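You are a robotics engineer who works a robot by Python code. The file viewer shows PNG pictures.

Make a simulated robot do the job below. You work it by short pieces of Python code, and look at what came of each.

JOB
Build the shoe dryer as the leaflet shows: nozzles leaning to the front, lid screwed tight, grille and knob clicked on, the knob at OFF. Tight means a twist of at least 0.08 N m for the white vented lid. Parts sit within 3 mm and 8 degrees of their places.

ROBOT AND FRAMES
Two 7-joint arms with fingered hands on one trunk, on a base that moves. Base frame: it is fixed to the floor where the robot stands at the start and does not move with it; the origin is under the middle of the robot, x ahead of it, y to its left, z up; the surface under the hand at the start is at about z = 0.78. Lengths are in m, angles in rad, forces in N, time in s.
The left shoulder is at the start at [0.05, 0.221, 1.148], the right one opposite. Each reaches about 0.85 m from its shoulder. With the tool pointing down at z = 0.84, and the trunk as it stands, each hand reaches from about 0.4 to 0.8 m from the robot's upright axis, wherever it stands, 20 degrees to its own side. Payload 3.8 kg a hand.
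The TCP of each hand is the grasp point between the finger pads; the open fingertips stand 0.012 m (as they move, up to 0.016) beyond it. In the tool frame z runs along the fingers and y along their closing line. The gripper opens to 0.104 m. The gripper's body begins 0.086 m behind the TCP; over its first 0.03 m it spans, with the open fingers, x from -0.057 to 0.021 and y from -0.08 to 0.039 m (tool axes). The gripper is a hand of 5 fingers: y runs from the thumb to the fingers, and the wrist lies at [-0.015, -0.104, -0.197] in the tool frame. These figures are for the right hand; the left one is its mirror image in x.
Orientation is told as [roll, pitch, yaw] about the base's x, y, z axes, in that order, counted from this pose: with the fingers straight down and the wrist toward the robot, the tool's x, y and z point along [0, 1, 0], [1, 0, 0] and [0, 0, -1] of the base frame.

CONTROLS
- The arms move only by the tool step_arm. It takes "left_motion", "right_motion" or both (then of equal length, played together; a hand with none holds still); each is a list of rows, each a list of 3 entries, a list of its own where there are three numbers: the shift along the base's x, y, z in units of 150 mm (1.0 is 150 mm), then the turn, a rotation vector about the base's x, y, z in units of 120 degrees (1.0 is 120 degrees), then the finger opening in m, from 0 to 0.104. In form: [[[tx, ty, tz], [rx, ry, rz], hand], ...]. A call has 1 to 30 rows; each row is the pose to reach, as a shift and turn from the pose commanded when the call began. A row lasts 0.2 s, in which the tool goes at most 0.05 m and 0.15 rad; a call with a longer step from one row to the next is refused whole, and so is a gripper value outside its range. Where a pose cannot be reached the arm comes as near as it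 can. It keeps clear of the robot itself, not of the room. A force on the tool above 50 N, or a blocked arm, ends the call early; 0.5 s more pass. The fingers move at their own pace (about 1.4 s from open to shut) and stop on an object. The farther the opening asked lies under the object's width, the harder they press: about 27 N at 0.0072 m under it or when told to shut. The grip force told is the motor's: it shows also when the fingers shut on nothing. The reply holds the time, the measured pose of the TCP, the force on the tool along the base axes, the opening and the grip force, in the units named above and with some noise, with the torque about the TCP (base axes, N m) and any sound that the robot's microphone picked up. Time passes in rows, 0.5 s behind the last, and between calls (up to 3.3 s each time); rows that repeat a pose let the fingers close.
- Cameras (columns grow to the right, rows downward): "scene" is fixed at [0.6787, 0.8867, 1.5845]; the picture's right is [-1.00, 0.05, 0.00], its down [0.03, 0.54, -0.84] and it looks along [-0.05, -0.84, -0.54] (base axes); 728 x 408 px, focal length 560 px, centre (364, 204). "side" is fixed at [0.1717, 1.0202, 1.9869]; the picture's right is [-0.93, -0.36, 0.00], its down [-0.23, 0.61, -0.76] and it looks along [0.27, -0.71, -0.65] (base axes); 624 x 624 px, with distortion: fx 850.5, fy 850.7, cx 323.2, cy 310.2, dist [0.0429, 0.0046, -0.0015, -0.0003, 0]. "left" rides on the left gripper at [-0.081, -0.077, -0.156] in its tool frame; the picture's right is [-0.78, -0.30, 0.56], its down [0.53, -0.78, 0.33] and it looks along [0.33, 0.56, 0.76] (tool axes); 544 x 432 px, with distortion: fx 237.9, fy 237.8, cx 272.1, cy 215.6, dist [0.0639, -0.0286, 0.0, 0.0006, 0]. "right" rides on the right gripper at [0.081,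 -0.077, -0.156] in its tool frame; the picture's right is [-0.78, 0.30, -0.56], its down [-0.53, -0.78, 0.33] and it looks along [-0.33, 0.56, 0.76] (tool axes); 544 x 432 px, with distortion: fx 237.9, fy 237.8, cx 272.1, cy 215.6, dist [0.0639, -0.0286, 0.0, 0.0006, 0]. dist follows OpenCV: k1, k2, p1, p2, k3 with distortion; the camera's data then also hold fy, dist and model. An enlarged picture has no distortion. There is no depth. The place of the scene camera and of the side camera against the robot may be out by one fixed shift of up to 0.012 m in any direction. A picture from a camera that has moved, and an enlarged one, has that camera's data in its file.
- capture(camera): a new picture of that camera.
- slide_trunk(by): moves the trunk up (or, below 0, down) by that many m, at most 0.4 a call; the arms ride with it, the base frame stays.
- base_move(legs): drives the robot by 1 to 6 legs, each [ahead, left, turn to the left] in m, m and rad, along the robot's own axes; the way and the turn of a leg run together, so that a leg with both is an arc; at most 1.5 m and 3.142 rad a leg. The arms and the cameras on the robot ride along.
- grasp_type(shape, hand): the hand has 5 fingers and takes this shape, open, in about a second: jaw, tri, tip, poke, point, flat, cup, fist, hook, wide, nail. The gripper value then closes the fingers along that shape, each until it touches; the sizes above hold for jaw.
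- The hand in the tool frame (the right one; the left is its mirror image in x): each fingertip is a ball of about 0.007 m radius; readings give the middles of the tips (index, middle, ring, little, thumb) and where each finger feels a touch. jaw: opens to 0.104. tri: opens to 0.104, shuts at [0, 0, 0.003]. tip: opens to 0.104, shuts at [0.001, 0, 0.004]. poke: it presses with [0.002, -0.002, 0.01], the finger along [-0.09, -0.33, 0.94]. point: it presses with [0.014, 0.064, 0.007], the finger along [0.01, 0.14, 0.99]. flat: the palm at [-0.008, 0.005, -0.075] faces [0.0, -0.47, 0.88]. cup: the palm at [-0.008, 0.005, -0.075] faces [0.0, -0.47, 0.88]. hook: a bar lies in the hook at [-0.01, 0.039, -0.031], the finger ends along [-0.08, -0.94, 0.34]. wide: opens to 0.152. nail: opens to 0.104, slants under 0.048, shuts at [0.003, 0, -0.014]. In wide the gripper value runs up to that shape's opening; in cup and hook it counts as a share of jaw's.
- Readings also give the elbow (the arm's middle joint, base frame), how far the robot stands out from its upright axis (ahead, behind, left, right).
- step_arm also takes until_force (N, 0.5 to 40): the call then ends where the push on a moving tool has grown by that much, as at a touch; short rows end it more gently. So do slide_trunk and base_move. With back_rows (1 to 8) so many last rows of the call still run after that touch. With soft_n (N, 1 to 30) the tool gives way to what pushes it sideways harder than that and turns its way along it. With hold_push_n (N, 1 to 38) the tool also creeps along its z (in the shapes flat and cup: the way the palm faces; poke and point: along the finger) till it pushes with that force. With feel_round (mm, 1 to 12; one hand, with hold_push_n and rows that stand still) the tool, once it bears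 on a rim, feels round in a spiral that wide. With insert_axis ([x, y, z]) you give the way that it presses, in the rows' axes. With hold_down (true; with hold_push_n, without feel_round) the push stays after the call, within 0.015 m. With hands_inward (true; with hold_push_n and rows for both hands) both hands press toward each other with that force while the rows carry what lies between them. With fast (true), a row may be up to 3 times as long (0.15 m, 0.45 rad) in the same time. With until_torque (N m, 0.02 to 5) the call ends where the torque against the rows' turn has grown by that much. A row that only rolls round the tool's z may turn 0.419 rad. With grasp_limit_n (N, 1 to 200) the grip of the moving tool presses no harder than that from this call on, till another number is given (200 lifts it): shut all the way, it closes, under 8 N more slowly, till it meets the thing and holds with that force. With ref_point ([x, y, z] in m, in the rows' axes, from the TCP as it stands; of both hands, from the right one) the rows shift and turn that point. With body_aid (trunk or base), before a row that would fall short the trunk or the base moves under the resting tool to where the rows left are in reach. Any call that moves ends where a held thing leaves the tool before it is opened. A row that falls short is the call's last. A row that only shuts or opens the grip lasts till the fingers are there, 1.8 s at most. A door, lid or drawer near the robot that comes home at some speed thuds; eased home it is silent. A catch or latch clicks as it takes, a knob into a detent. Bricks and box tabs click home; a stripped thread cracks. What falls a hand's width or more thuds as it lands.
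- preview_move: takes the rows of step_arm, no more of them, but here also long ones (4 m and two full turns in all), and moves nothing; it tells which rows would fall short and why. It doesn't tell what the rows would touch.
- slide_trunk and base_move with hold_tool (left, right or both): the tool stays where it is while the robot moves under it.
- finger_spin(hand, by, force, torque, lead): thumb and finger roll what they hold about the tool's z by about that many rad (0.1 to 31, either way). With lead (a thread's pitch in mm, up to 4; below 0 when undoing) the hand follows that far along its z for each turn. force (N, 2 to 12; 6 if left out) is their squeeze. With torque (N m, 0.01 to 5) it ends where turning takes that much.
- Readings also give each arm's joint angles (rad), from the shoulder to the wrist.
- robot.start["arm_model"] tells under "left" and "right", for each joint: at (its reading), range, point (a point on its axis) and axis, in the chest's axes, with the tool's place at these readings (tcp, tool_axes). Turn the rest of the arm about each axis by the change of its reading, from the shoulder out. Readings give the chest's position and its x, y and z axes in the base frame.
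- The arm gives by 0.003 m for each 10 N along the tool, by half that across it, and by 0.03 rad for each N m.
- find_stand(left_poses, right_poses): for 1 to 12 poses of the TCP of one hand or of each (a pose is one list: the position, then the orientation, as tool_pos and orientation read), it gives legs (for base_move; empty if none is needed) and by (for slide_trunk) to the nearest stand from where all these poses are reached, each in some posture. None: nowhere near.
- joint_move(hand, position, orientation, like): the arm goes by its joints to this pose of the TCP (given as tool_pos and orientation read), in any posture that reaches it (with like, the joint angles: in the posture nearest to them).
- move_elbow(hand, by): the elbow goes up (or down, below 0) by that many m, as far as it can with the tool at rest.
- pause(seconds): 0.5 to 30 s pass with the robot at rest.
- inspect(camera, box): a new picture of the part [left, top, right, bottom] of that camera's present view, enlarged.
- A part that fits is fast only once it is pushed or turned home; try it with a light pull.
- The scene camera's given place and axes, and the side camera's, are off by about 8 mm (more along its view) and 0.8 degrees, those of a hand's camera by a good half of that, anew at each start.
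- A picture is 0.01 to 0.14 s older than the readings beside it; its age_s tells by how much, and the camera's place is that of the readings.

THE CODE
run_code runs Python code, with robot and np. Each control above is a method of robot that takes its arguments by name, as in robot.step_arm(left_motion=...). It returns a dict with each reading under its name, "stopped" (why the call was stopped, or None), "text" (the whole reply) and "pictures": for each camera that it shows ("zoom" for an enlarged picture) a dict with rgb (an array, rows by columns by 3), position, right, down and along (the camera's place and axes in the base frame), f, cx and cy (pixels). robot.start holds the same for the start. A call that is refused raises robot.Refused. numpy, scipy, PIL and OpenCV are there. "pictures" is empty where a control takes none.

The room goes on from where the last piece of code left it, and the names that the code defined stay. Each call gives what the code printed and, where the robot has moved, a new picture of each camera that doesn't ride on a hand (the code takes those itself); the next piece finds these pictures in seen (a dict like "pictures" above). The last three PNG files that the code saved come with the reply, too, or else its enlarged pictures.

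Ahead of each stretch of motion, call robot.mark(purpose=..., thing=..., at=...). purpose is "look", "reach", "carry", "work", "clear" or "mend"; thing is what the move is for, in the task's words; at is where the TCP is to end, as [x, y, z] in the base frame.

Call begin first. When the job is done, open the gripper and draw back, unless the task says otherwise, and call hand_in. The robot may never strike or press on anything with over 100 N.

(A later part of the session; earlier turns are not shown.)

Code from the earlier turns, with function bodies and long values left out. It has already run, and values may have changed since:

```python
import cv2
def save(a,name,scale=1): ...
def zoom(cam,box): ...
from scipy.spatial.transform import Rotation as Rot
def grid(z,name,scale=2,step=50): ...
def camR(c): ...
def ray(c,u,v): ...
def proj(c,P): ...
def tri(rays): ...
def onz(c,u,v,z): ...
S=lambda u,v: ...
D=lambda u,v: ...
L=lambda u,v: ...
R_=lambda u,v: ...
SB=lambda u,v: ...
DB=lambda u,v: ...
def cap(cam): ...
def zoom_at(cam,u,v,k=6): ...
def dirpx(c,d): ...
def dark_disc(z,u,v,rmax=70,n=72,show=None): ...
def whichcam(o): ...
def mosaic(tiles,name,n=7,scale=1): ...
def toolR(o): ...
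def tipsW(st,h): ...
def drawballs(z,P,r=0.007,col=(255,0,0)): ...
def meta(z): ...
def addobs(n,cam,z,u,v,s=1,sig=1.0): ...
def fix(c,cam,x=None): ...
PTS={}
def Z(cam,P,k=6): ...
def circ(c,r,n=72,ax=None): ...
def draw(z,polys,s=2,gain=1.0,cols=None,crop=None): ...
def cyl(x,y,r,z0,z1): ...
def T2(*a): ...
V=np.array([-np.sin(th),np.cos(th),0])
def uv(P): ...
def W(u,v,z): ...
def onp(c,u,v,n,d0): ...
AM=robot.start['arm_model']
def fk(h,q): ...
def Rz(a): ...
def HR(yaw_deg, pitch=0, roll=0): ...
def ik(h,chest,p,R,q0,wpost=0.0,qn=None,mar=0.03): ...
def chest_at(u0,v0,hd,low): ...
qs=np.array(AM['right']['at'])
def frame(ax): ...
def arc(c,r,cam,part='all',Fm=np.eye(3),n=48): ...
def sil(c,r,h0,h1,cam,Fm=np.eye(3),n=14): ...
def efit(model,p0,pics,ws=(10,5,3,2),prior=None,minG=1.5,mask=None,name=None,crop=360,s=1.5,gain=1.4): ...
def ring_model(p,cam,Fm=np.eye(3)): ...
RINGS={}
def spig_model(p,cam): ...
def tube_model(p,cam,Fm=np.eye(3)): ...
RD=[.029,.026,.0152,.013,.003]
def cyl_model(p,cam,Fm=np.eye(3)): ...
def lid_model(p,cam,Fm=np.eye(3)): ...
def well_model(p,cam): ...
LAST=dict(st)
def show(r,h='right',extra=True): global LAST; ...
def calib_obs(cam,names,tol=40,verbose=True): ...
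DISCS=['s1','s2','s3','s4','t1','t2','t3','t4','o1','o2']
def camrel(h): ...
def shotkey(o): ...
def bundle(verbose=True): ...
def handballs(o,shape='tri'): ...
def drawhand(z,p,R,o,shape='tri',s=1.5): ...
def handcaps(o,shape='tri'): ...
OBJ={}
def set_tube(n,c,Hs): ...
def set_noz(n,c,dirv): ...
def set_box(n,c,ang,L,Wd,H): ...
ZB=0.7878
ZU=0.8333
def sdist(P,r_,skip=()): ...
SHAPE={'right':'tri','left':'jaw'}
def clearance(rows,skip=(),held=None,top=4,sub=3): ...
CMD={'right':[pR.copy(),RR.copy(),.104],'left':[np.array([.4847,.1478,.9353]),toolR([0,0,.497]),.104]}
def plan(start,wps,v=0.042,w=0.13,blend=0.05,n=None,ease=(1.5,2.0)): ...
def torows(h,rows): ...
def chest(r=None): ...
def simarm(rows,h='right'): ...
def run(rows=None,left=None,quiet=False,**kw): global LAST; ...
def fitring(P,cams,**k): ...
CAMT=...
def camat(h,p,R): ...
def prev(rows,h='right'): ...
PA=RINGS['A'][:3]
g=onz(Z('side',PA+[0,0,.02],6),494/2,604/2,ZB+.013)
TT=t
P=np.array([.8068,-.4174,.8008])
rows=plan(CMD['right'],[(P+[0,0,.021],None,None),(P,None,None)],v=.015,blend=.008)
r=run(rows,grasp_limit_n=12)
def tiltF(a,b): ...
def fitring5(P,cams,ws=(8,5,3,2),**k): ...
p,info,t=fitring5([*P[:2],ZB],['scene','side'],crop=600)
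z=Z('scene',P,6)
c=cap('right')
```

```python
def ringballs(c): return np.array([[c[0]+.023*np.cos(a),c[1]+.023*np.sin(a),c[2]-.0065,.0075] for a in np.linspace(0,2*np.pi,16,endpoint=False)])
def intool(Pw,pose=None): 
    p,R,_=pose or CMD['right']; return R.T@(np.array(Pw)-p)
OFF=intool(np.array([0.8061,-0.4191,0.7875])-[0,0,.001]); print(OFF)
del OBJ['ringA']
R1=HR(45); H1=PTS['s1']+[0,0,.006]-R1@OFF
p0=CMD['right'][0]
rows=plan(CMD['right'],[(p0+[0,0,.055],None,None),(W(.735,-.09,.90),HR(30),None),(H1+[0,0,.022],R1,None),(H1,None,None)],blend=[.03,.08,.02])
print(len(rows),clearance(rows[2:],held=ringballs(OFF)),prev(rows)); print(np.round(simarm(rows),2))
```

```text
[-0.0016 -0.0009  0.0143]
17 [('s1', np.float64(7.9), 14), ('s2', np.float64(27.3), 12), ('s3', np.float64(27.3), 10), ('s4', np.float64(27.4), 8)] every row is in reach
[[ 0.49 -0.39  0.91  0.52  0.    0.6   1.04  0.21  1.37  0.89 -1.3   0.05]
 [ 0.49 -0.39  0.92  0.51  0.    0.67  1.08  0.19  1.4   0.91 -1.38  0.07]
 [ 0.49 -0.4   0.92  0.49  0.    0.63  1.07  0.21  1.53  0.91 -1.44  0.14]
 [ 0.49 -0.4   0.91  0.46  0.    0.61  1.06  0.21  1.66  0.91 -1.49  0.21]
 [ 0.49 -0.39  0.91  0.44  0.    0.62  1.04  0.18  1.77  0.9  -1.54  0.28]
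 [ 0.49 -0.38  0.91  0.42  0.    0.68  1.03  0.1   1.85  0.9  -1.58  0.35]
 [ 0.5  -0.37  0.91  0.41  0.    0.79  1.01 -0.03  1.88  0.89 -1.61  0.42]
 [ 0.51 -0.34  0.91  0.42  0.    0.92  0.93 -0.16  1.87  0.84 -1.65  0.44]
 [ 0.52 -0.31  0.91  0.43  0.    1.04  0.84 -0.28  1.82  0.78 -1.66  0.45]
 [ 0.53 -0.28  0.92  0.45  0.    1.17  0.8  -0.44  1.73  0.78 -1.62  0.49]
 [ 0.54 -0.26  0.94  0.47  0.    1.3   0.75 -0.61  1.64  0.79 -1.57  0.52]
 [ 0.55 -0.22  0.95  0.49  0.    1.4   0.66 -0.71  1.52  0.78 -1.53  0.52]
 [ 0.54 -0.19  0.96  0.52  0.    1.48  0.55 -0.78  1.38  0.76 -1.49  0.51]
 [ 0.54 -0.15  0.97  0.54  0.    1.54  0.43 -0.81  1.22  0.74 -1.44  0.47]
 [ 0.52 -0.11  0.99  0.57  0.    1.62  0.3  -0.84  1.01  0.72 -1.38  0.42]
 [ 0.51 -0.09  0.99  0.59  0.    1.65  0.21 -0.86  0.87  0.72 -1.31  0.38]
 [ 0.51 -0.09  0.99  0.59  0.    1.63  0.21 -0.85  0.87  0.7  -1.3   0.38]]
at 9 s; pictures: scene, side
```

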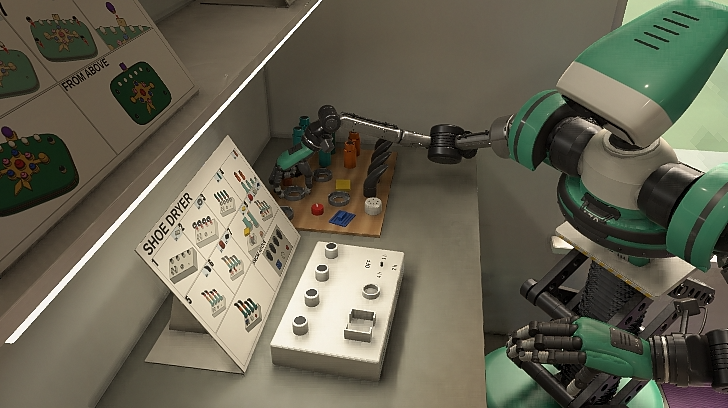

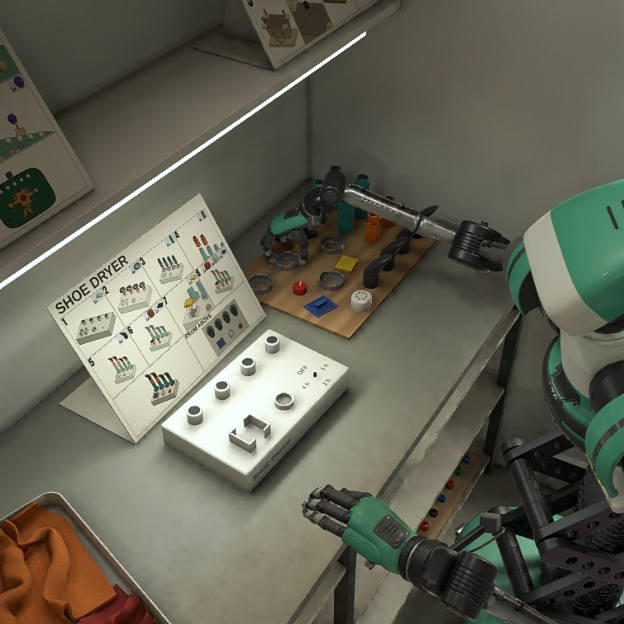

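```python
def armclear(rows,skip=(),top=3):
    q=np.array(LAST['right_joint angles']);best={};emax=0;dmax=0
    for i,(p,R,o) in enumerate(rows):
        q,e,pts=ik('right',chest(),p,R,q,mar=0.0);emax=max(emax,e);dmax=max(dmax,np.linalg.norm(pts[5]-pts[1]))
        Pp=np.array([pts[3]]+[pts[4]+s*(pts[5]-pts[4]) for s in np.linspace(-.2,1,8)]);rr=np.array([.072]+[.032]*8)
        for n,d in sdist(Pp,rr,skip).items():
            if d<best.get(n,(9,))[0]: best[n]=(d,i)
    return [(n,round(float(d)*1000),i) for n,(d,i) in sorted(best.items(),key=lambda a:a[1][0])[:top]],'ikerr %.4f dmax %.3f'%(emax,dmax),np.round(q,2)
robot.mark(purpose='carry',thing='grey ring',at=(H1-[0,0,.029]).tolist())
r=run(rows); print(r['right_fingertips'])
g=CMD['right'][0]+R1@OFF
p,info,t=fitring5(g,['scene','side'],crop=600); print(p,info,(p[:3]-PTS['s1'])*1000)
calib_obs('right',DISCS);calib_obs('left',DISCS)
z=Z('right',g,3); mosaic(t+[draw(z,ring_model([*p[:3],*RD],z['position'],tiltF(*p[3:]))+[circ(PTS['s1'],.011)],s=1.5,crop=(g,600))],'a.png',3)
```

```text
t 13.3 stop None | pos [0.7619, 0.1281, 0.8784] uv [0.7201 0.2799 0.8784] ori [-0.001, 0.003, 0.583] F [-0.1, -0.4, 0.1] T [-0.03, 0.02, -0.01] open 0.0495 grip 12.1 elbow uv [ 0.4992 -0.0741  0.9735] q [1.574, 0.134, -0.654, 0.853, 0.529, -1.339, 0.302]
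   > right_touch: [[0.0079, 0.0247, 0.0046], [-0.0068, 0.0248, 0.0029], -, -, [-0.0001, -0.0324, 0.0034]]
   > right joints allow a turn about the tool's z of: [0.698, -0.698]
   meas-cmd mm [3.  1.7 0.5] rot [-0.002  0.002  0.002]
[[0.0089, 0.0294, 0.0041], [-0.0088, 0.0297, 0.0024], [-0.0252, -0.0046, -0.0654], [-0.0363, -0.005, -0.0702], [-0.0004, -0.0369, 0.0032]]
[0.7608 0.1264 0.8645 0.0284 0.0123] (0.62, 160, 232) [1.7557 1.8946 6.911 ]
right s2 off px [-0.7  4. ] mm [-0.09  0.53]
left s2 off px [ 2.8 -9.2] mm [ 1.06 -3.52]
left s3 off px [ 3.4 -9.7] mm [ 1.23 -3.54]
left s4 off px [ 3.6 -9.8] mm [ 1.26 -3.45]
at 13 s; pictures: scene, side, a.png
```

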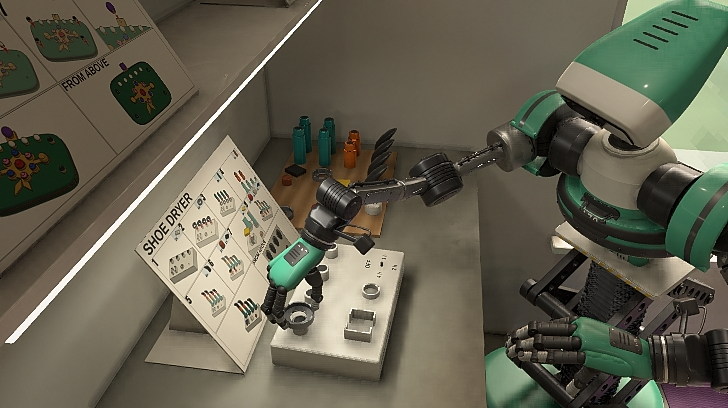

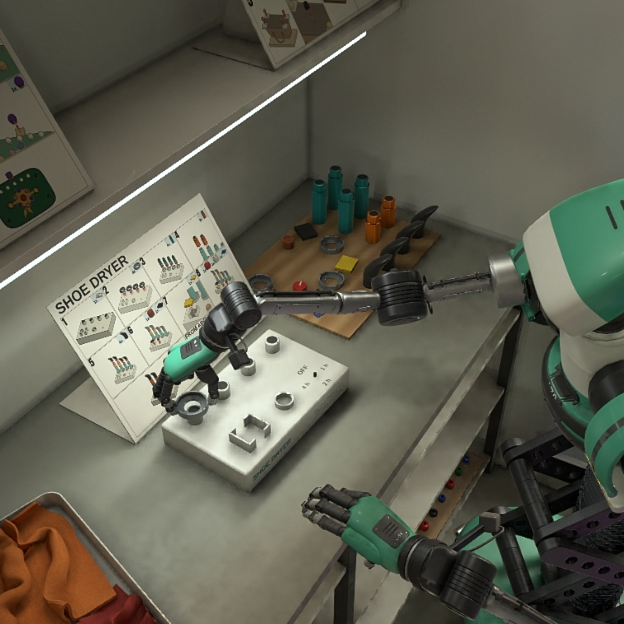

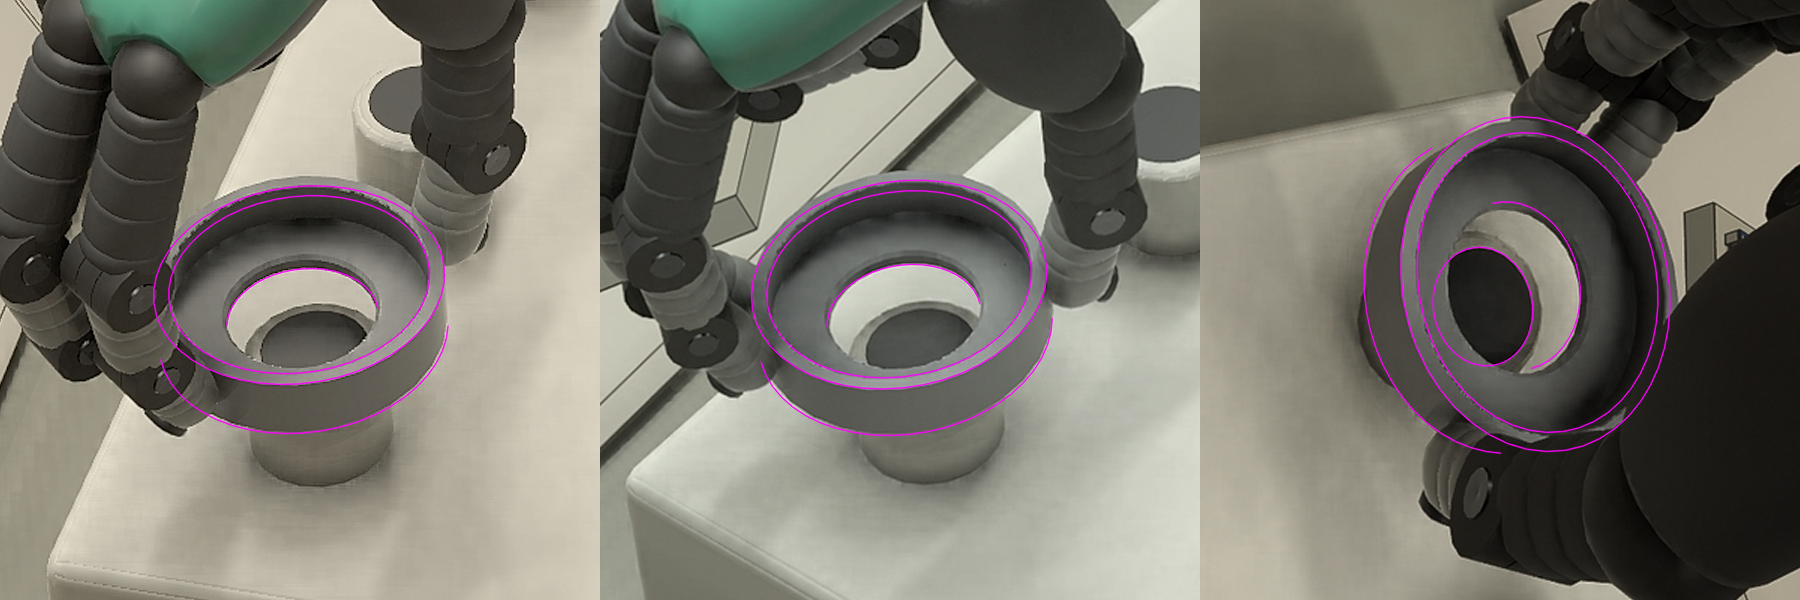

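```python
def ring_model(p,cam,Fm=np.eye(3)):
    c=np.array(p[:3]); ro,ri,rh,H,tb=p[3:8]; e=Fm[:,2]
    return [arc(c+H*e,ro,cam,'all',Fm),arc(c+H*e,ri,cam,'all',Fm),arc(c,ro,cam,'near',Fm),arc(c+tb*e,rh,cam,'far',Fm),arc(c,rh,cam,(np.pi-1.2,np.pi+1.2),Fm)]
def handmask(z,P,A):
    p,R,_=CMD['right']; B=handballs(LAST['right_opening']+.003,SHAPE['right']); C=p+B[:,:3]@R.T; o=z['position']
    d=P-o; L=np.linalg.norm(d,axis=1); d=d/L[:,None]; t=(C-o)@d.T; dist2=((C-o)**2).sum(1)[:,None]-t*t
    return ~((dist2<(B[:,3:]*.95)**2)&(t<L[None]-.002)&(t>.05)).any(0)
def mfit(model,p0,pics,sig,n=10,seed=0,ws=(8,5,3,2),**k):
    rng=np.random.default_rng(seed);best=None
    for i in range(n):
        q=np.array(p0,float)+(rng.normal(size=len(p0))*sig if i else 0)
        try: o=efit(model,q,pics,ws=ws,**k)
        except Exception as e: continue
        if best is None or o[1][1]>best[1][1]: best=o
    return best
ring5=lambda p,c:ring_model([*p[:3],*RD],c,tiltF(*p[3:5]))
pics=[Z(c,g+[0,0,.006]) for c in ['scene','side']]
import time;t0=time.time()
p,info,t=mfit(ring5,[*g,0,0],pics,np.array([.0015,.0015,.0015,.07,.07]),mask=handmask,crop=600); print(p,info,(p[:3]-PTS['s1'])*1000,time.time()-t0)
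z=Z('right',g,3); mosaic(t+[draw(z,ring5(p,z['position'])+[circ(PTS['s1'],.011)],s=1.5,crop=(g,600))],'a.png',3)
z=Z('left',g,6); save(draw(z,ring5(p,z['position'])+[circ(PTS['s1'],.011)],s=2),'b.png')
print(R1.T@np.array([p[3],p[4],0]))
```

```text
[ 0.7611  0.1254  0.8653 -0.0226 -0.0059] (0.28, 247, 284) [2.0814 0.8437 7.7141] 9.985936403274536
[ 0.0075 -0.0221  0.    ]
at 13 s; pictures: a.png, b.png
```

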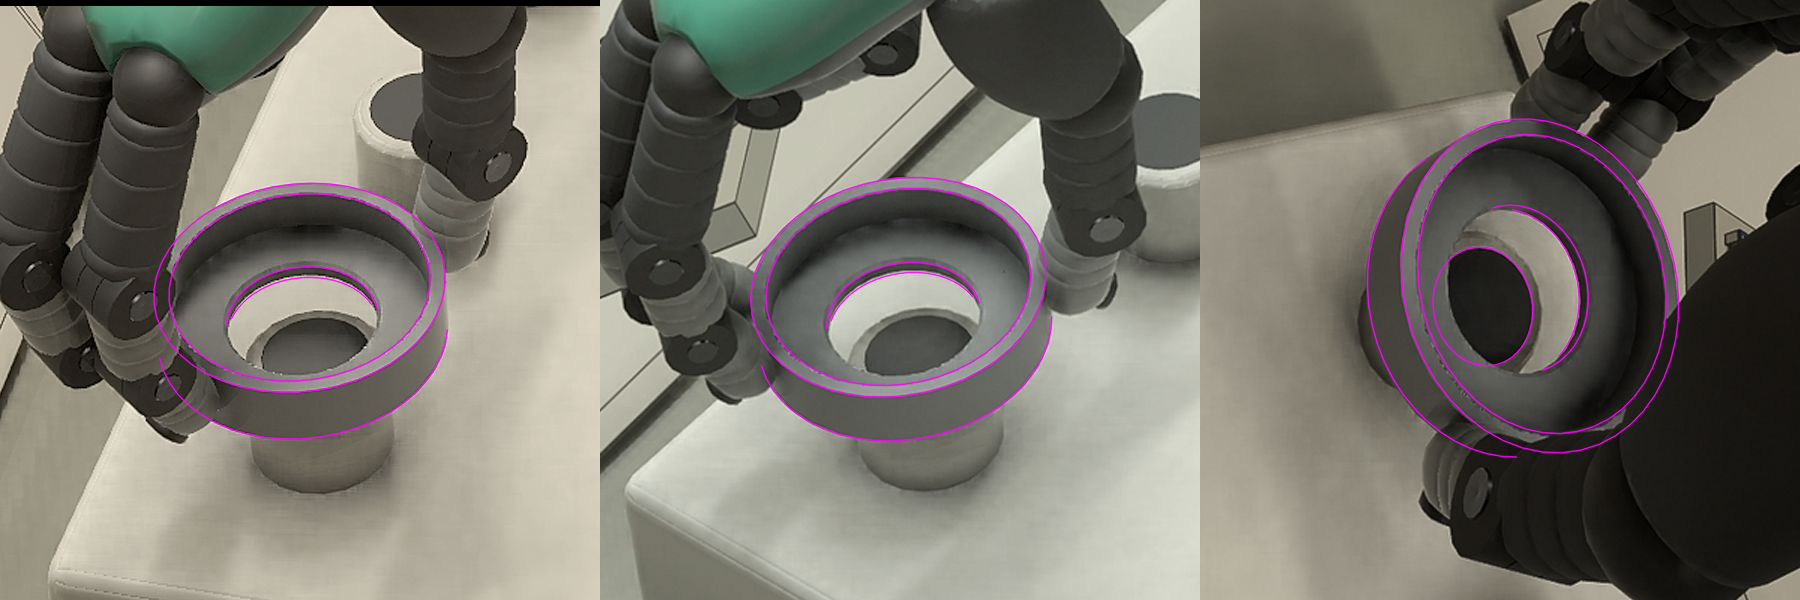

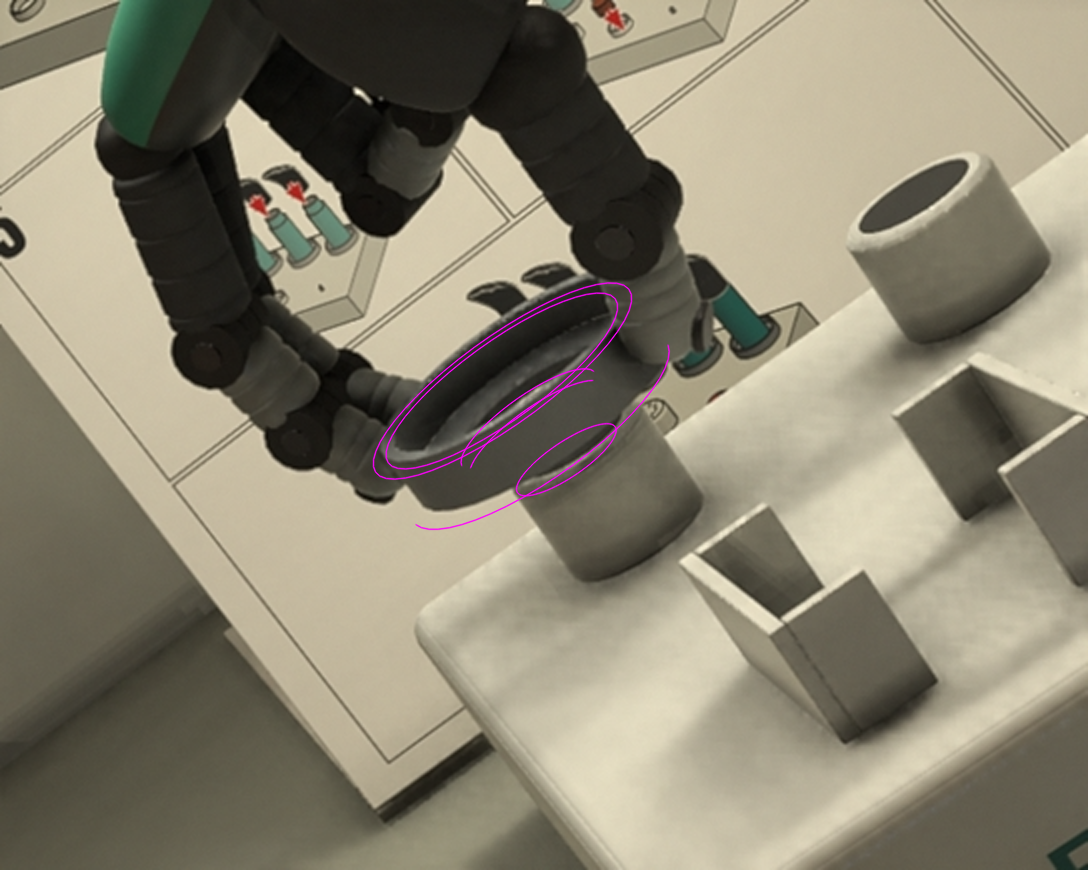

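```python
def insert_rows(dxy,z_free,z_total,Rn=None,step=.005):
    p0,R,o=CMD['right']; Rn=R if Rn is None else Rn; d=np.array([dxy[0],dxy[1],0])
    rows=[[p0+d-[0,0,z_free],Rn,o]]
    n=max(1,int(np.ceil((z_total-z_free)/step)))
    rows+=[[p0+d-[0,0,z_free+(z_total-z_free)*(i+1)/n],Rn,o] for i in range(n)]
    return rows
rows=insert_rows(PTS['s1'][:2]-p[:2],.003,p[2]-ZU-.001)
robot.mark(purpose='carry',thing='grey ring',at=rows[-1][0].tolist())
r=run(rows,until_force=5)
g=np.array([*PTS['s1'][:2],ZU+.001])
pics=[Z(c,g+[0,0,.006]) for c in ['scene','side']]
ring5b=lambda p,c:ring5(p,c)[:3]
p,info,t=mfit(ring5b,[*g,0,0],pics,np.array([.001,.001,.001,.03,.03]),n=3,mask=handmask,crop=600); print(p,info,(p[:3]-[*PTS['s1'][:2],ZU])*1000); mosaic(t,'a.png',2)
```

```text
t 15.1 stop None | pos [0.7576, 0.1262, 0.8467] uv [0.7163 0.2772 0.8467] ori [-0.003, -0.001, 0.583] F [3.2, 0.9, 1.1] T [0.05, -0.04, -0.01] open 0.0495 grip 12.0 elbow uv [ 0.4967 -0.0845  0.9535] q [1.503, 0.15, -0.661, 0.901, 0.51, -1.306, 0.323]
   > right_touch: [[0.0074, 0.0253, 0.0044], [-0.0074, 0.0264, 0.0036], -, -, [-0.0013, -0.0312, 0.0031]]
   > right joints allow a turn about the tool's z of: [0.873, -0.698]
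   meas-cmd mm [ 0.7  0.7 -0.2] rot [-0.002 -0.002  0.002]
[ 0.7585  0.1245  0.834  -0.0165 -0.0064] (0.24, 192, 201) [-0.5369 -0.0203  0.6772]
at 15 s; pictures: scene, side, a.png
```

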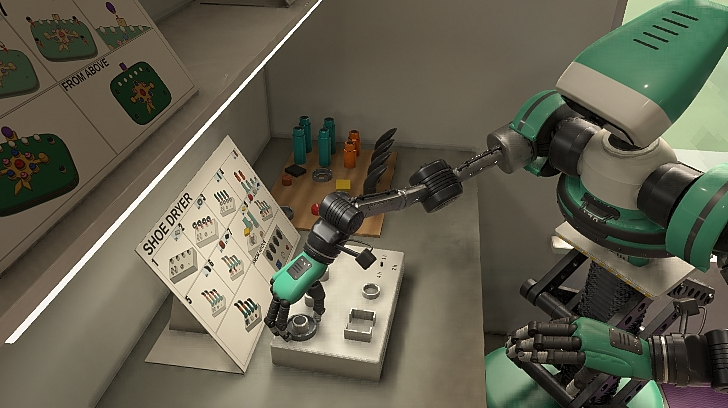

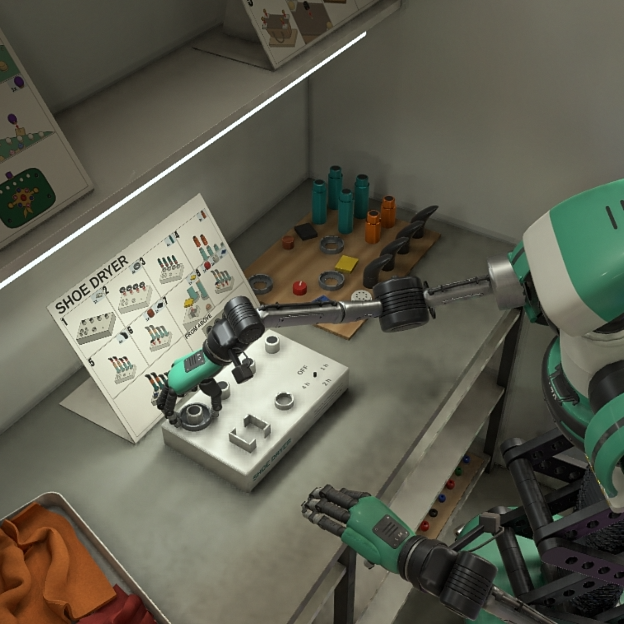

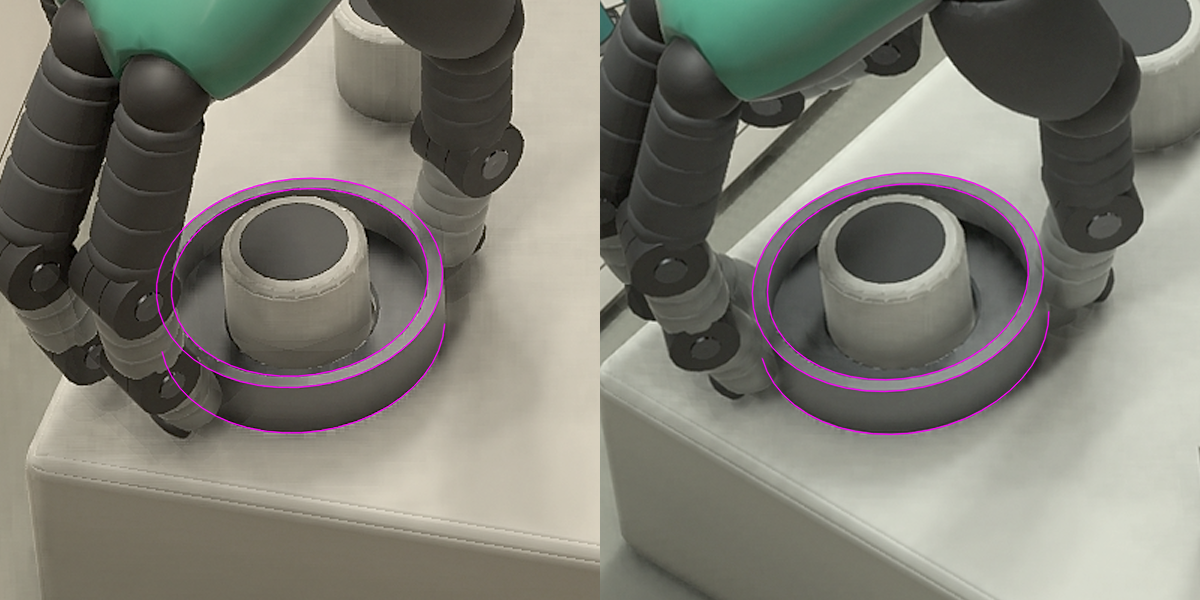

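```python
def release(o,thing):
    p,R,_=CMD['right']; robot.mark(purpose='clear',thing=thing,at=p.tolist()); return run([[p,R,o]])
def safe(rows,skip=(),held=None,need=4.0,start=0,end=None,aneed=12):
    c=clearance(rows[start:end],skip=skip,held=held); a=armclear(rows); print('n',len(rows),'hand',[(n,float(d),i) for n,d,i in c],'arm',a)
    return c[0][1]>=need and a[0][0][1]>=aneed and float(a[1].split()[1])<.001
release(.072,'grey ring'); OBJ['ring1']=[(*PTS['s1'][:2],.029,ZU,ZU+.013)]
ZG=.8022
P=np.array([*RINGS['B'][:2],ZG]); p0=CMD['right'][0]
rows=plan(CMD['right'],[(p0+[0,0,.055],None,None),(W(.735,-.09,.90),HR(35),None),(P+[0,0,.075]+.02*V,None,None),(P+[0,0,.022],None,None)],blend=[.02,.08,.035])
if safe(rows,start=1):
    robot.mark(purpose='reach',thing='grey ring',at=P.tolist()); r=run(rows)
    p,info,t=efit(lambda p,c:ring_model([*p,ZB,*RD],c),P[:2],[Z(c,P,k) for c,k in (('side',6),('right',4))],mask=handmask,crop=600); print((p-P[:2])*1000,info); mosaic(t,'a.png',2)
```

```text
t 16.6 stop None | pos [0.7565, 0.126, 0.847] uv [0.7152 0.2768 0.847 ] ori [-0.003, 0.001, 0.583] F [-0.1, 0.0, 1.0] T [0.03, -0.06, -0.03] open 0.0752 grip 0.0 elbow uv [ 0.4967 -0.0845  0.9535] q [1.501, 0.15, -0.661, 0.902, 0.51, -1.307, 0.325]
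   > left_mean force: [0.05, 0.32, -0.13]
   > right_mean force: [0.61, -0.13, 1.48]
   > right_touch: [-, [-0.0124, 0.0492, 0.012], -, -, -]
   > right joints allow a turn about the tool's z of: [0.873, -0.698]
   meas-cmd mm [-0.4  0.5  0.1] rot [-0.003 -0.001  0.002]
n 20 hand [('ringB', 16.5, 18), ('t2', 17.8, 18), ('board', 24.9, 18), ('blk', 27.1, 18)] arm ([('table', 10, 19), ('n3', 23, 19), ('n1', 32, 7)], 'ikerr 0.0000 dmax 0.583', array([ 0.5 ,  0.84,  0.81,  1.4 ,  0.84, -1.63, -0.58]))
at 17 s; pictures: scene, side
```

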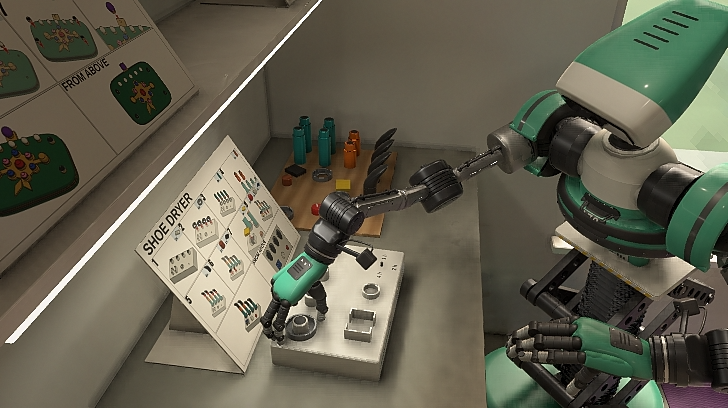

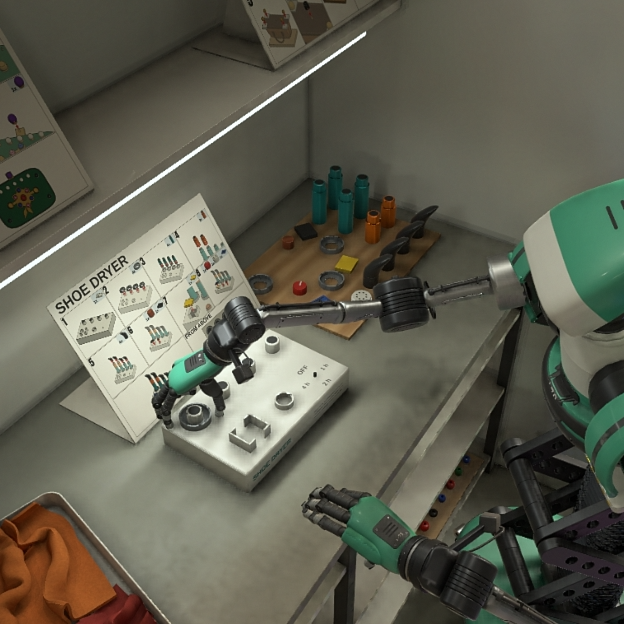

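```python
QOBS=[[0.733,0.962,0.278,1.976,1.054,-1.965,0.195],[0.723,1.098,0.443,2.065,1.232,-1.953,0.271],[0.445,1.037,0.354,1.522,0.895,-1.36,0.099],[0.588,1.031,0.206,1.354,0.887,-1.276,0.037],[1.574,0.134,-0.654,0.853,0.529,-1.339,0.302],[1.503,0.15,-0.661,0.901,0.51,-1.306,0.323]]
rg=np.array(AM['right']['range']);qm=rg.mean(1);hw=(rg[:,1]-rg[:,0])/2
def jac(q,h='right'):
    a,b,_=fk(h,q);Jm=np.zeros((6,7))
    for i in range(7):
        d=np.array(q,float);d[i]+=1e-5;a2,b2,_=fk(h,d);Jm[:3,i]=(a2-a)/1e-5;Jm[3:,i]=cv2.Rodrigues(b2@b.T)[0].ravel()/1e-5 if 0 else Rot.from_matrix(b2@b.T).as_rotvec()/1e-5
    return Jm
for q in QOBS:
    q=np.array(q);n=np.linalg.svd(jac(q))[2][-1]; n*=np.sign((chest()[1]@(fk('right',q+1e-3*n)[2][3]-fk('right',q)[2][3]))[2])
    print(np.round(n,2),'mid',round(n@(q-qm),2),'norm',round(n@((q-qm)/hw**2),3),'quart',round(n@((q-qm)**3/hw**4),3),'start',round(n@(q-qs),2))
def eq(p,R,q,w):
    for i in range(40):
        n=np.linalg.svd(jac(q))[2][-1]; g=n@(w*(q-qm))/(n@(w*n)); q,e,pts=ik('right',chest(),p,R,q-.5*g*n,mar=0.0)
        if abs(g)<.01: break
    return np.round(q,2),np.round(uv(pts[3]),3)
q0=np.array(QOBS[2])
for n,y in (('B',35),('B',20),('C',10),('C',-10),('D',15)):
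    P_=np.array([*RINGS[n][:2],ZG]); q,_,_=ik('right',chest(),P_,HR(y),q0); print(n,y,eq(P_,HR(y),q,np.ones(7)),eq(P_,HR(y),q,1/hw**2)[1])
```

```text
[-0.29  0.57 -0.1  -0.    0.53  0.47  0.29] mid -0.35 norm -0.178 quart -0.21 start -0.0
[-0.52  0.5   0.19 -0.    0.43  0.47  0.18] mid -0.16 norm -0.121 quart -0.205 start 0.2
[-0.38  0.53 -0.2  -0.    0.52  0.4   0.32] mid 0.04 norm -0.053 quart -0.054 start 0.26
[-0.21  0.51 -0.42 -0.    0.55  0.36  0.31] mid -0.01 norm -0.064 quart -0.04 start 0.2
[ 0.19  0.25 -0.67 -0.    0.6   0.14  0.25] mid 0.54 norm -0.01 quart -0.056 start 0.38
[ 0.21  0.26 -0.67 -0.    0.59  0.14  0.27] mid 0.52 norm -0.015 quart -0.055 start 0.39
B 35 (array([ 0.35,  0.88,  0.79,  1.4 ,  0.96, -1.52, -0.54]), array([ 0.444, -0.406,  0.865])) [ 0.436 -0.431  0.883]
B 20 (array([ 0.31,  0.83,  0.8 ,  1.52,  0.8 , -1.48, -0.25]), array([ 0.434, -0.404,  0.853])) [ 0.426 -0.431  0.872]
C 10 (array([ 0.21,  0.69,  0.62,  2.  ,  0.57, -1.6 ,  0.27]), array([ 0.402, -0.392,  0.818])) [ 0.402 -0.438  0.858]
C -10 (array([ 0.38,  0.54,  0.54,  2.02,  0.19, -1.77,  0.46]), array([ 0.408, -0.338,  0.794])) [ 0.415 -0.424  0.855]
D 15 (array([ 0.86,  0.87, -0.04,  1.36,  0.62, -1.35,  0.28]), array([ 0.507, -0.331,  0.889])) [ 0.513 -0.363  0.928]
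at 17 s; pictures: none, as the robot has not moved
```

```python
def armclear(rows,skip=(),top=3,pull=.15):
    q=np.array(LAST['right_joint angles']);best={};emax=0;dmax=0;w=1/hw**2
    for i,(p,R,o) in enumerate(rows):
        n=np.linalg.svd(jac(q))[2][-1]; g=n@(w*(q-qm))/(n@(w*n)); q=q-np.clip(pull*g,-.05,.05)*n
        q,e,pts=ik('right',chest(),p,R,q,mar=0.0);emax=max(emax,e);dmax=max(dmax,np.linalg.norm(pts[5]-pts[1]))
        Pp=np.array([pts[3]]+[pts[4]+s*(pts[5]-pts[4]) for s in np.linspace(-.2,1,8)]);rr=np.array([.064]+[.03]*8)
        for n,d in sdist(Pp,rr,skip).items():
            if d<best.get(n,(9,))[0]: best[n]=(d,i)
    return [(n,round(float(d)*1000),i) for n,(d,i) in sorted(best.items(),key=lambda a:a[1][0])[:top]],'ikerr %.4f dmax %.3f'%(emax,dmax),np.round(q,2),np.round(uv(pts[3]),3)
def checkring(P):
    p,info,t=efit(lambda p,c:ring_model([*p,ZB,*RD],c),P[:2],[Z('side',P,6)],mask=handmask,crop=600); 
    p2,info2,t2=efit(lambda p,c:ring_model([*p,ZB,*RD],c),P[:2],[Z('right',P-[0,0,.008],4)],ws=(12,8,4,2),mask=handmask,crop=600)
    print('side',(p-P[:2])*1000,info,'hand',(p2-P[:2])*1000,info2); mosaic(t+t2,'a.png',2); return np.linalg.norm(p-P[:2])<.0015 and info[1]>.6*info[2] and info[1]>50
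if safe(rows,start=1):
    robot.mark(purpose='reach',thing='grey ring',at=P.tolist()); r=run(rows); print(checkring(P))
```

```text
n 20 hand [('ringB', 16.5, 18), ('t2', 17.8, 18), ('board', 24.9, 18), ('blk', 27.1, 18)] arm ([('n1', 35, 7), ('n3', 38, 19), ('table', 43, 19)], 'ikerr 0.0000 dmax 0.583', array([ 0.27,  0.98,  0.78,  1.4 ,  1.07, -1.49, -0.48]), array([ 0.444, -0.427,  0.887]))
t 21.1 stop None | pos [0.733, -0.5151, 0.8225] uv [ 0.8222 -0.3558  0.8225] ori [-0.001, -0.001, 0.408] F [0.3, -0.1, 0.4] T [0.02, -0.01, -0.02] open 0.0726 grip 0.0 elbow uv [ 0.442  -0.4278  0.889 ] q [0.262, 0.983, 0.773, 1.398, 1.079, -1.478, -0.482]
   > right joints allow a turn about the tool's z of: [1.92, -1.047]
   meas-cmd mm [ 0.7 -0.2 -1.7] rot [-0.001 -0.001  0.001]
side [-0.2339  0.5461] (0.25, 143, 163) hand [ 0.2386 -0.0676] (0.58, 114, 162)
True
at 21 s; pictures: scene, side, a.png
```

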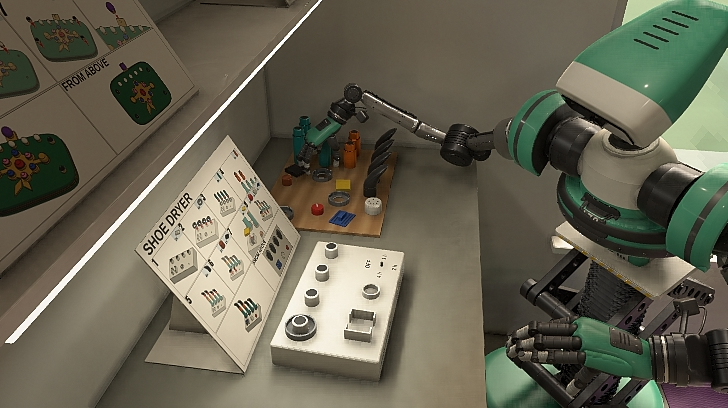

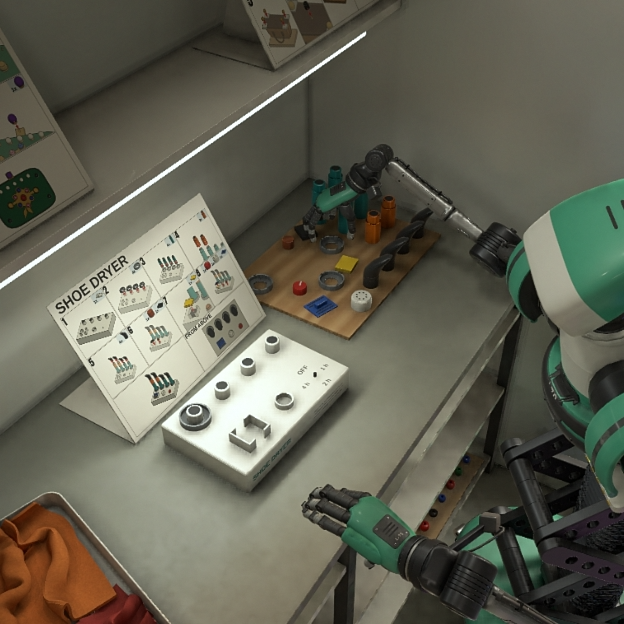

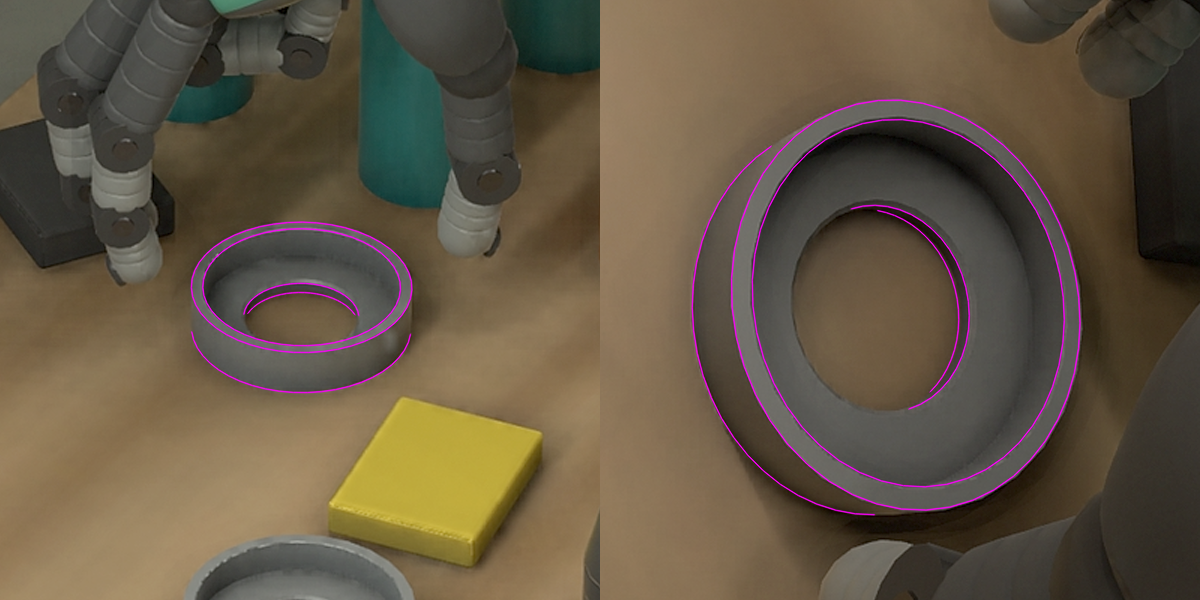

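```python
def grasp(P,o,lim,thing,v=.012):
    rows=plan(CMD['right'],[(P,None,None)],v=v,ease=(1,1.5)); rows.append([np.array(P,float),rows[-1][1],o])
    robot.mark(purpose='reach',thing=thing,at=list(map(float,P))); r=run(rows,grasp_limit_n=lim); print('   tips',r['right_fingertips']); return r
def measure_ring(g,s,n=6):
    pics=[Z(c,g+[0,0,.006]) for c in ['scene','side']]
    p,info,t=mfit(ring5,[*g,0,0],pics,np.array([.0015,.0015,.0012,.04,.04]),n=n,mask=handmask,crop=600); print('ring',p,info,'off mm',(p[:3]-PTS[s])*1000)
    z=Z('right',g,3); mosaic(t+[draw(z,ring5(p,z['position'])+[circ(PTS[s],.011)],s=1.5,crop=(g,600))],'a.png',3); return p,info
def carry_ring(name,s,yaw,extra=np.zeros(3)):
    global OFF
    OFF=np.array([-.0005,-.0005,.0138]); OBJ.pop('ring'+name,None)
    R1=HR(yaw); H1=PTS[s]+[0,0,.006]-R1@OFF; p0=CMD['right'][0]
    via=W(.735,-.10,.90)
    rows=plan(CMD['right'],[(p0+[0,0,.06]+extra,None,None),(via,HR(yaw-5),None),(H1+[0,0,.022],R1,None),(H1,None,None)],blend=[.03,.08,.02])
    if not safe(rows,held=ringballs(OFF),start=1): print('NOT SAFE'); return
    robot.mark(purpose='carry',thing='grey ring',at=(H1-[0,0,.029]).tolist()); r=run(rows)
    return measure_ring(CMD['right'][0]+R1@OFF,s)
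r=grasp(P,.04,12,'grey ring')
if .045<r['right_opening']<.062: p,info=carry_ring('B','s2',35,.015*V)
```

```text
t 22.9 stop None | pos [0.7317, -0.5147, 0.8016] uv [ 0.8209 -0.3556  0.8016] ori [-0.003, 0.0, 0.408] F [-0.5, -0.2, 2.8] T [0.0, 0.07, 0.01] open 0.0551 grip 4.7 elbow uv [ 0.4361 -0.4278  0.8788] q [0.246, 0.949, 0.77, 1.396, 1.065, -1.447, -0.501]
   > right_touch: [[0.0076, 0.027, 0.0037], [-0.0101, 0.0279, 0.0076], -, -, [0.0019, -0.0341, 0.0066]]
   > right joints allow a turn about the tool's z of: [1.92, -1.047]
   meas-cmd mm [-0.6  0.2 -0.6] rot [-0.003 -0.001  0.001]
   tips [[0.0094, 0.0326, 0.0038], [-0.0096, 0.0316, 0.0038], [-0.025, -0.0069, -0.0556], [-0.0366, -0.0084, -0.0626], [0.0005, -0.0367, 0.003]]
n 17 hand [('s2', 7.9, 15), ('ring1', 26.7, 15), ('s3', 27.4, 13), ('s4', 27.5, 11)] arm ([('n3', 33, 0), ('n1', 34, 11), ('table', 41, 0)], 'ikerr 0.0000 dmax 0.529', array([ 1.51,  0.47, -0.87,  1.31,  0.69, -1.47,  0.65]), array([ 0.537, -0.163,  0.958]))
t 26.7 stop None | pos [0.7404, 0.0523, 0.8754] uv [0.7144 0.2014 0.8754] ori [0.002, 0.002, 0.406] F [-0.3, -0.1, -1.0] T [-0.01, 0.01, 0.02] open 0.0499 grip 11.9 elbow uv [ 0.5216 -0.1445  0.9296] q [1.398, 0.361, -0.649, 1.302, 0.506, -1.538, 0.541]
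   > right_touch: [[0.0067, 0.0257, 0.0036], [-0.0083, 0.025, 0.0036], -, -, [-0.0003, -0.0313, 0.0029]]
   > right joints allow a turn about the tool's z of: [1.222, -1.222]
   meas-cmd mm [-0.2  1.  -2. ] rot [ 0.001  0.003 -0.001]
ring [ 0.7405  0.0536  0.8627 -0.0104 -0.0051] (0.29, 254, 301) off mm [0.2004 2.9527 5.0636]
at 27 s; pictures: scene, side, a.png
```

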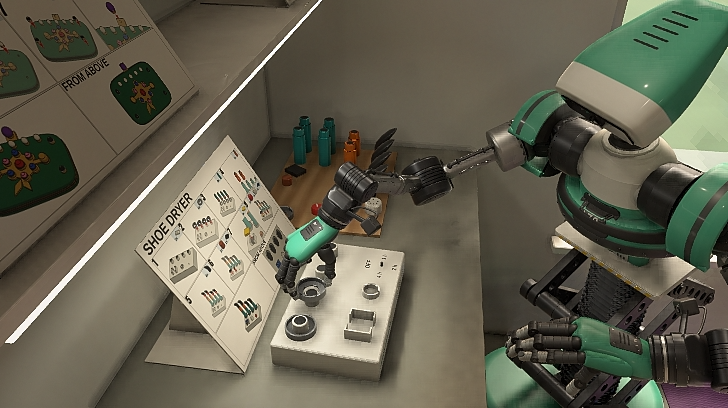

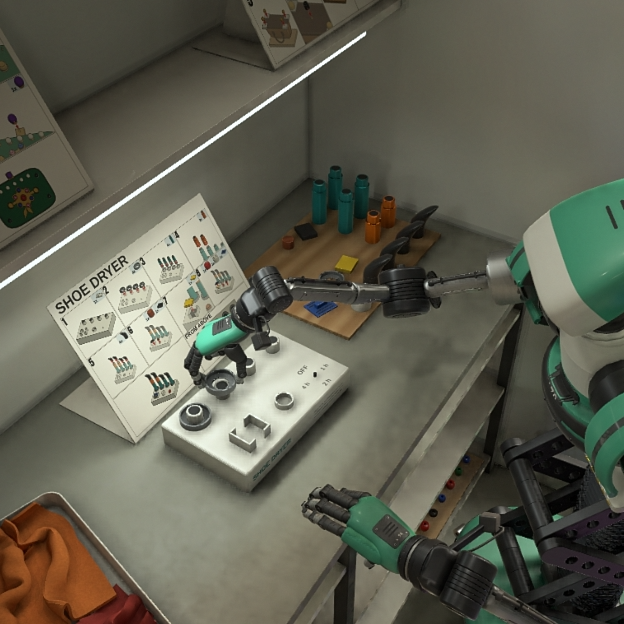

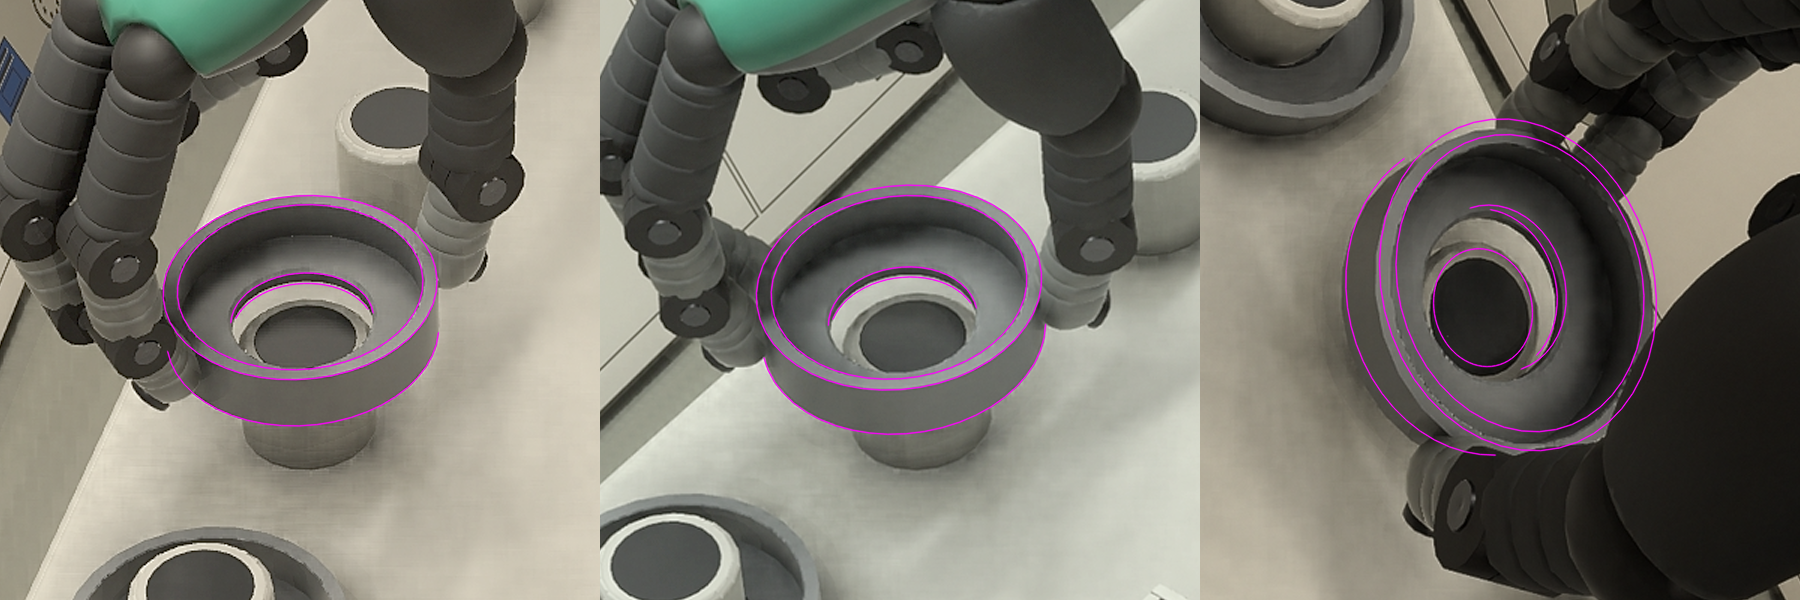

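```python
def place_ring(p,s):
    rows=insert_rows(PTS[s][:2]-p[:2],max(.001,p[2]-PTS[s][2]-.004),p[2]-ZU-.0008)
    robot.mark(purpose='carry',thing='grey ring',at=rows[-1][0].tolist()); r=run(rows,until_force=5)
    g=np.array([*PTS[s][:2],ZU+.001]); pics=[Z(c,g+[0,0,.006]) for c in ['scene','side']]
    p,info,t=mfit(ring5b,[*g,0,0],pics,np.array([.001,.001,.001,.03,.03]),n=3,mask=handmask,crop=600); e=(p[:3]-[*PTS[s][:2],ZU])*1000; print('seated',e,p[3:],info); mosaic(t,'b.png',2)
    OBJ['ring'+s[1]]=[(*PTS[s][:2],.029,ZU,ZU+.013)]
    return np.abs(e).max()<1.8 and info[1]>100
def reach_ring(n,yaw):
    P=np.array([*RINGS[n][:2],ZG]); p0=CMD['right'][0]
    rows=plan(CMD['right'],[(p0+[0,0,.055],None,None),(W(.74,-.10,.90),HR(yaw+5),None),(P+[0,0,.075],HR(yaw),None),(P+[0,0,.022],None,None)],blend=[.02,.08,.035],ease=(1.5,2.5))
    if not safe(rows,start=1): print('NOT SAFE'); return P,False
    robot.mark(purpose='reach',thing='grey ring',at=P.tolist()); r=run(rows); return P,checkring(P)
if place_ring(p,'s2'):
    release(.072,'grey ring'); P,ok=reach_ring('D',15); print(ok)
```

```text
t 29.1 stop None | pos [0.7411, 0.0492, 0.8482] uv [0.7157 0.1985 0.8482] ori [0.004, 0.0, 0.406] F [-0.4, 1.5, -0.8] T [-0.01, 0.03, -0.02] open 0.0496 grip 12.2 elbow uv [ 0.5136 -0.1539  0.9167] q [1.337, 0.38, -0.649, 1.326, 0.492, -1.494, 0.552]
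   > right_touch: [[0.007, 0.027, 0.0046], [-0.0078, 0.0257, 0.0032], -, -, [0.0003, -0.0308, 0.0026]]
   > right joints allow a turn about the tool's z of: [1.396, -1.396]
   meas-cmd mm [ 0.7  0.9 -0.6] rot [ 0.004  0.002 -0.001]
seated [ 0.1609 -0.8509  0.9657] [ 0.0015 -0.0028] (0.25, 205, 211)
t 30.6 stop None | pos [0.7408, 0.0486, 0.8473] uv [0.7156 0.1978 0.8473] ori [0.004, 0.0, 0.406] F [0.0, 0.1, -0.1] T [0.03, 0.01, 0.01] open 0.0741 grip 0.0 elbow uv [ 0.5136 -0.1539  0.9167] q [1.337, 0.38, -0.649, 1.326, 0.492, -1.494, 0.55]
   > left_mean force: [-0.02, 0.07, 0.15]
   > right_mean force: [0.02, 0.34, -0.24]
   > right joints allow a turn about the tool's z of: [1.396, -1.396]
   meas-cmd mm [ 0.4  0.3 -1.5] rot [ 0.004  0.002 -0.001]
n 15 hand [('ringD', 16.8, 13), ('board', 24.9, 13), ('leaflet', 25.6, 9), ('knob', 27.7, 13)] arm ([('n1', 33, 5), ('n2', 43, 14), ('n3', 75, 14)], 'ikerr 0.0000 dmax 0.526', array([ 0.98,  1.07, -0.34,  1.37,  0.84, -1.28,  0.41]), array([ 0.517, -0.363,  0.937]))
t 34.1 stop None | pos [0.8314, -0.3185, 0.823] uv [ 0.8787 -0.1433  0.823 ] ori [0.003, -0.004, 0.062] F [-0.5, 0.7, -0.1] T [0.0, -0.02, -0.01] open 0.0733 grip 0.1 elbow uv [ 0.5154 -0.3434  0.9097] q [0.92, 0.958, -0.154, 1.367, 0.721, -1.347, 0.33]
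   > right joints allow a turn about the tool's z of: [1.571, -1.222]
   meas-cmd mm [ 0.7  0.3 -1.2] rot [ 0.003 -0.004  0.004]
side [-0.4784  0.3962] (0.26, 140, 152) hand [-1.5168  0.1256] (0.9, 90, 150)
True
at 34 s; pictures: scene, side, b.png, a.png
```

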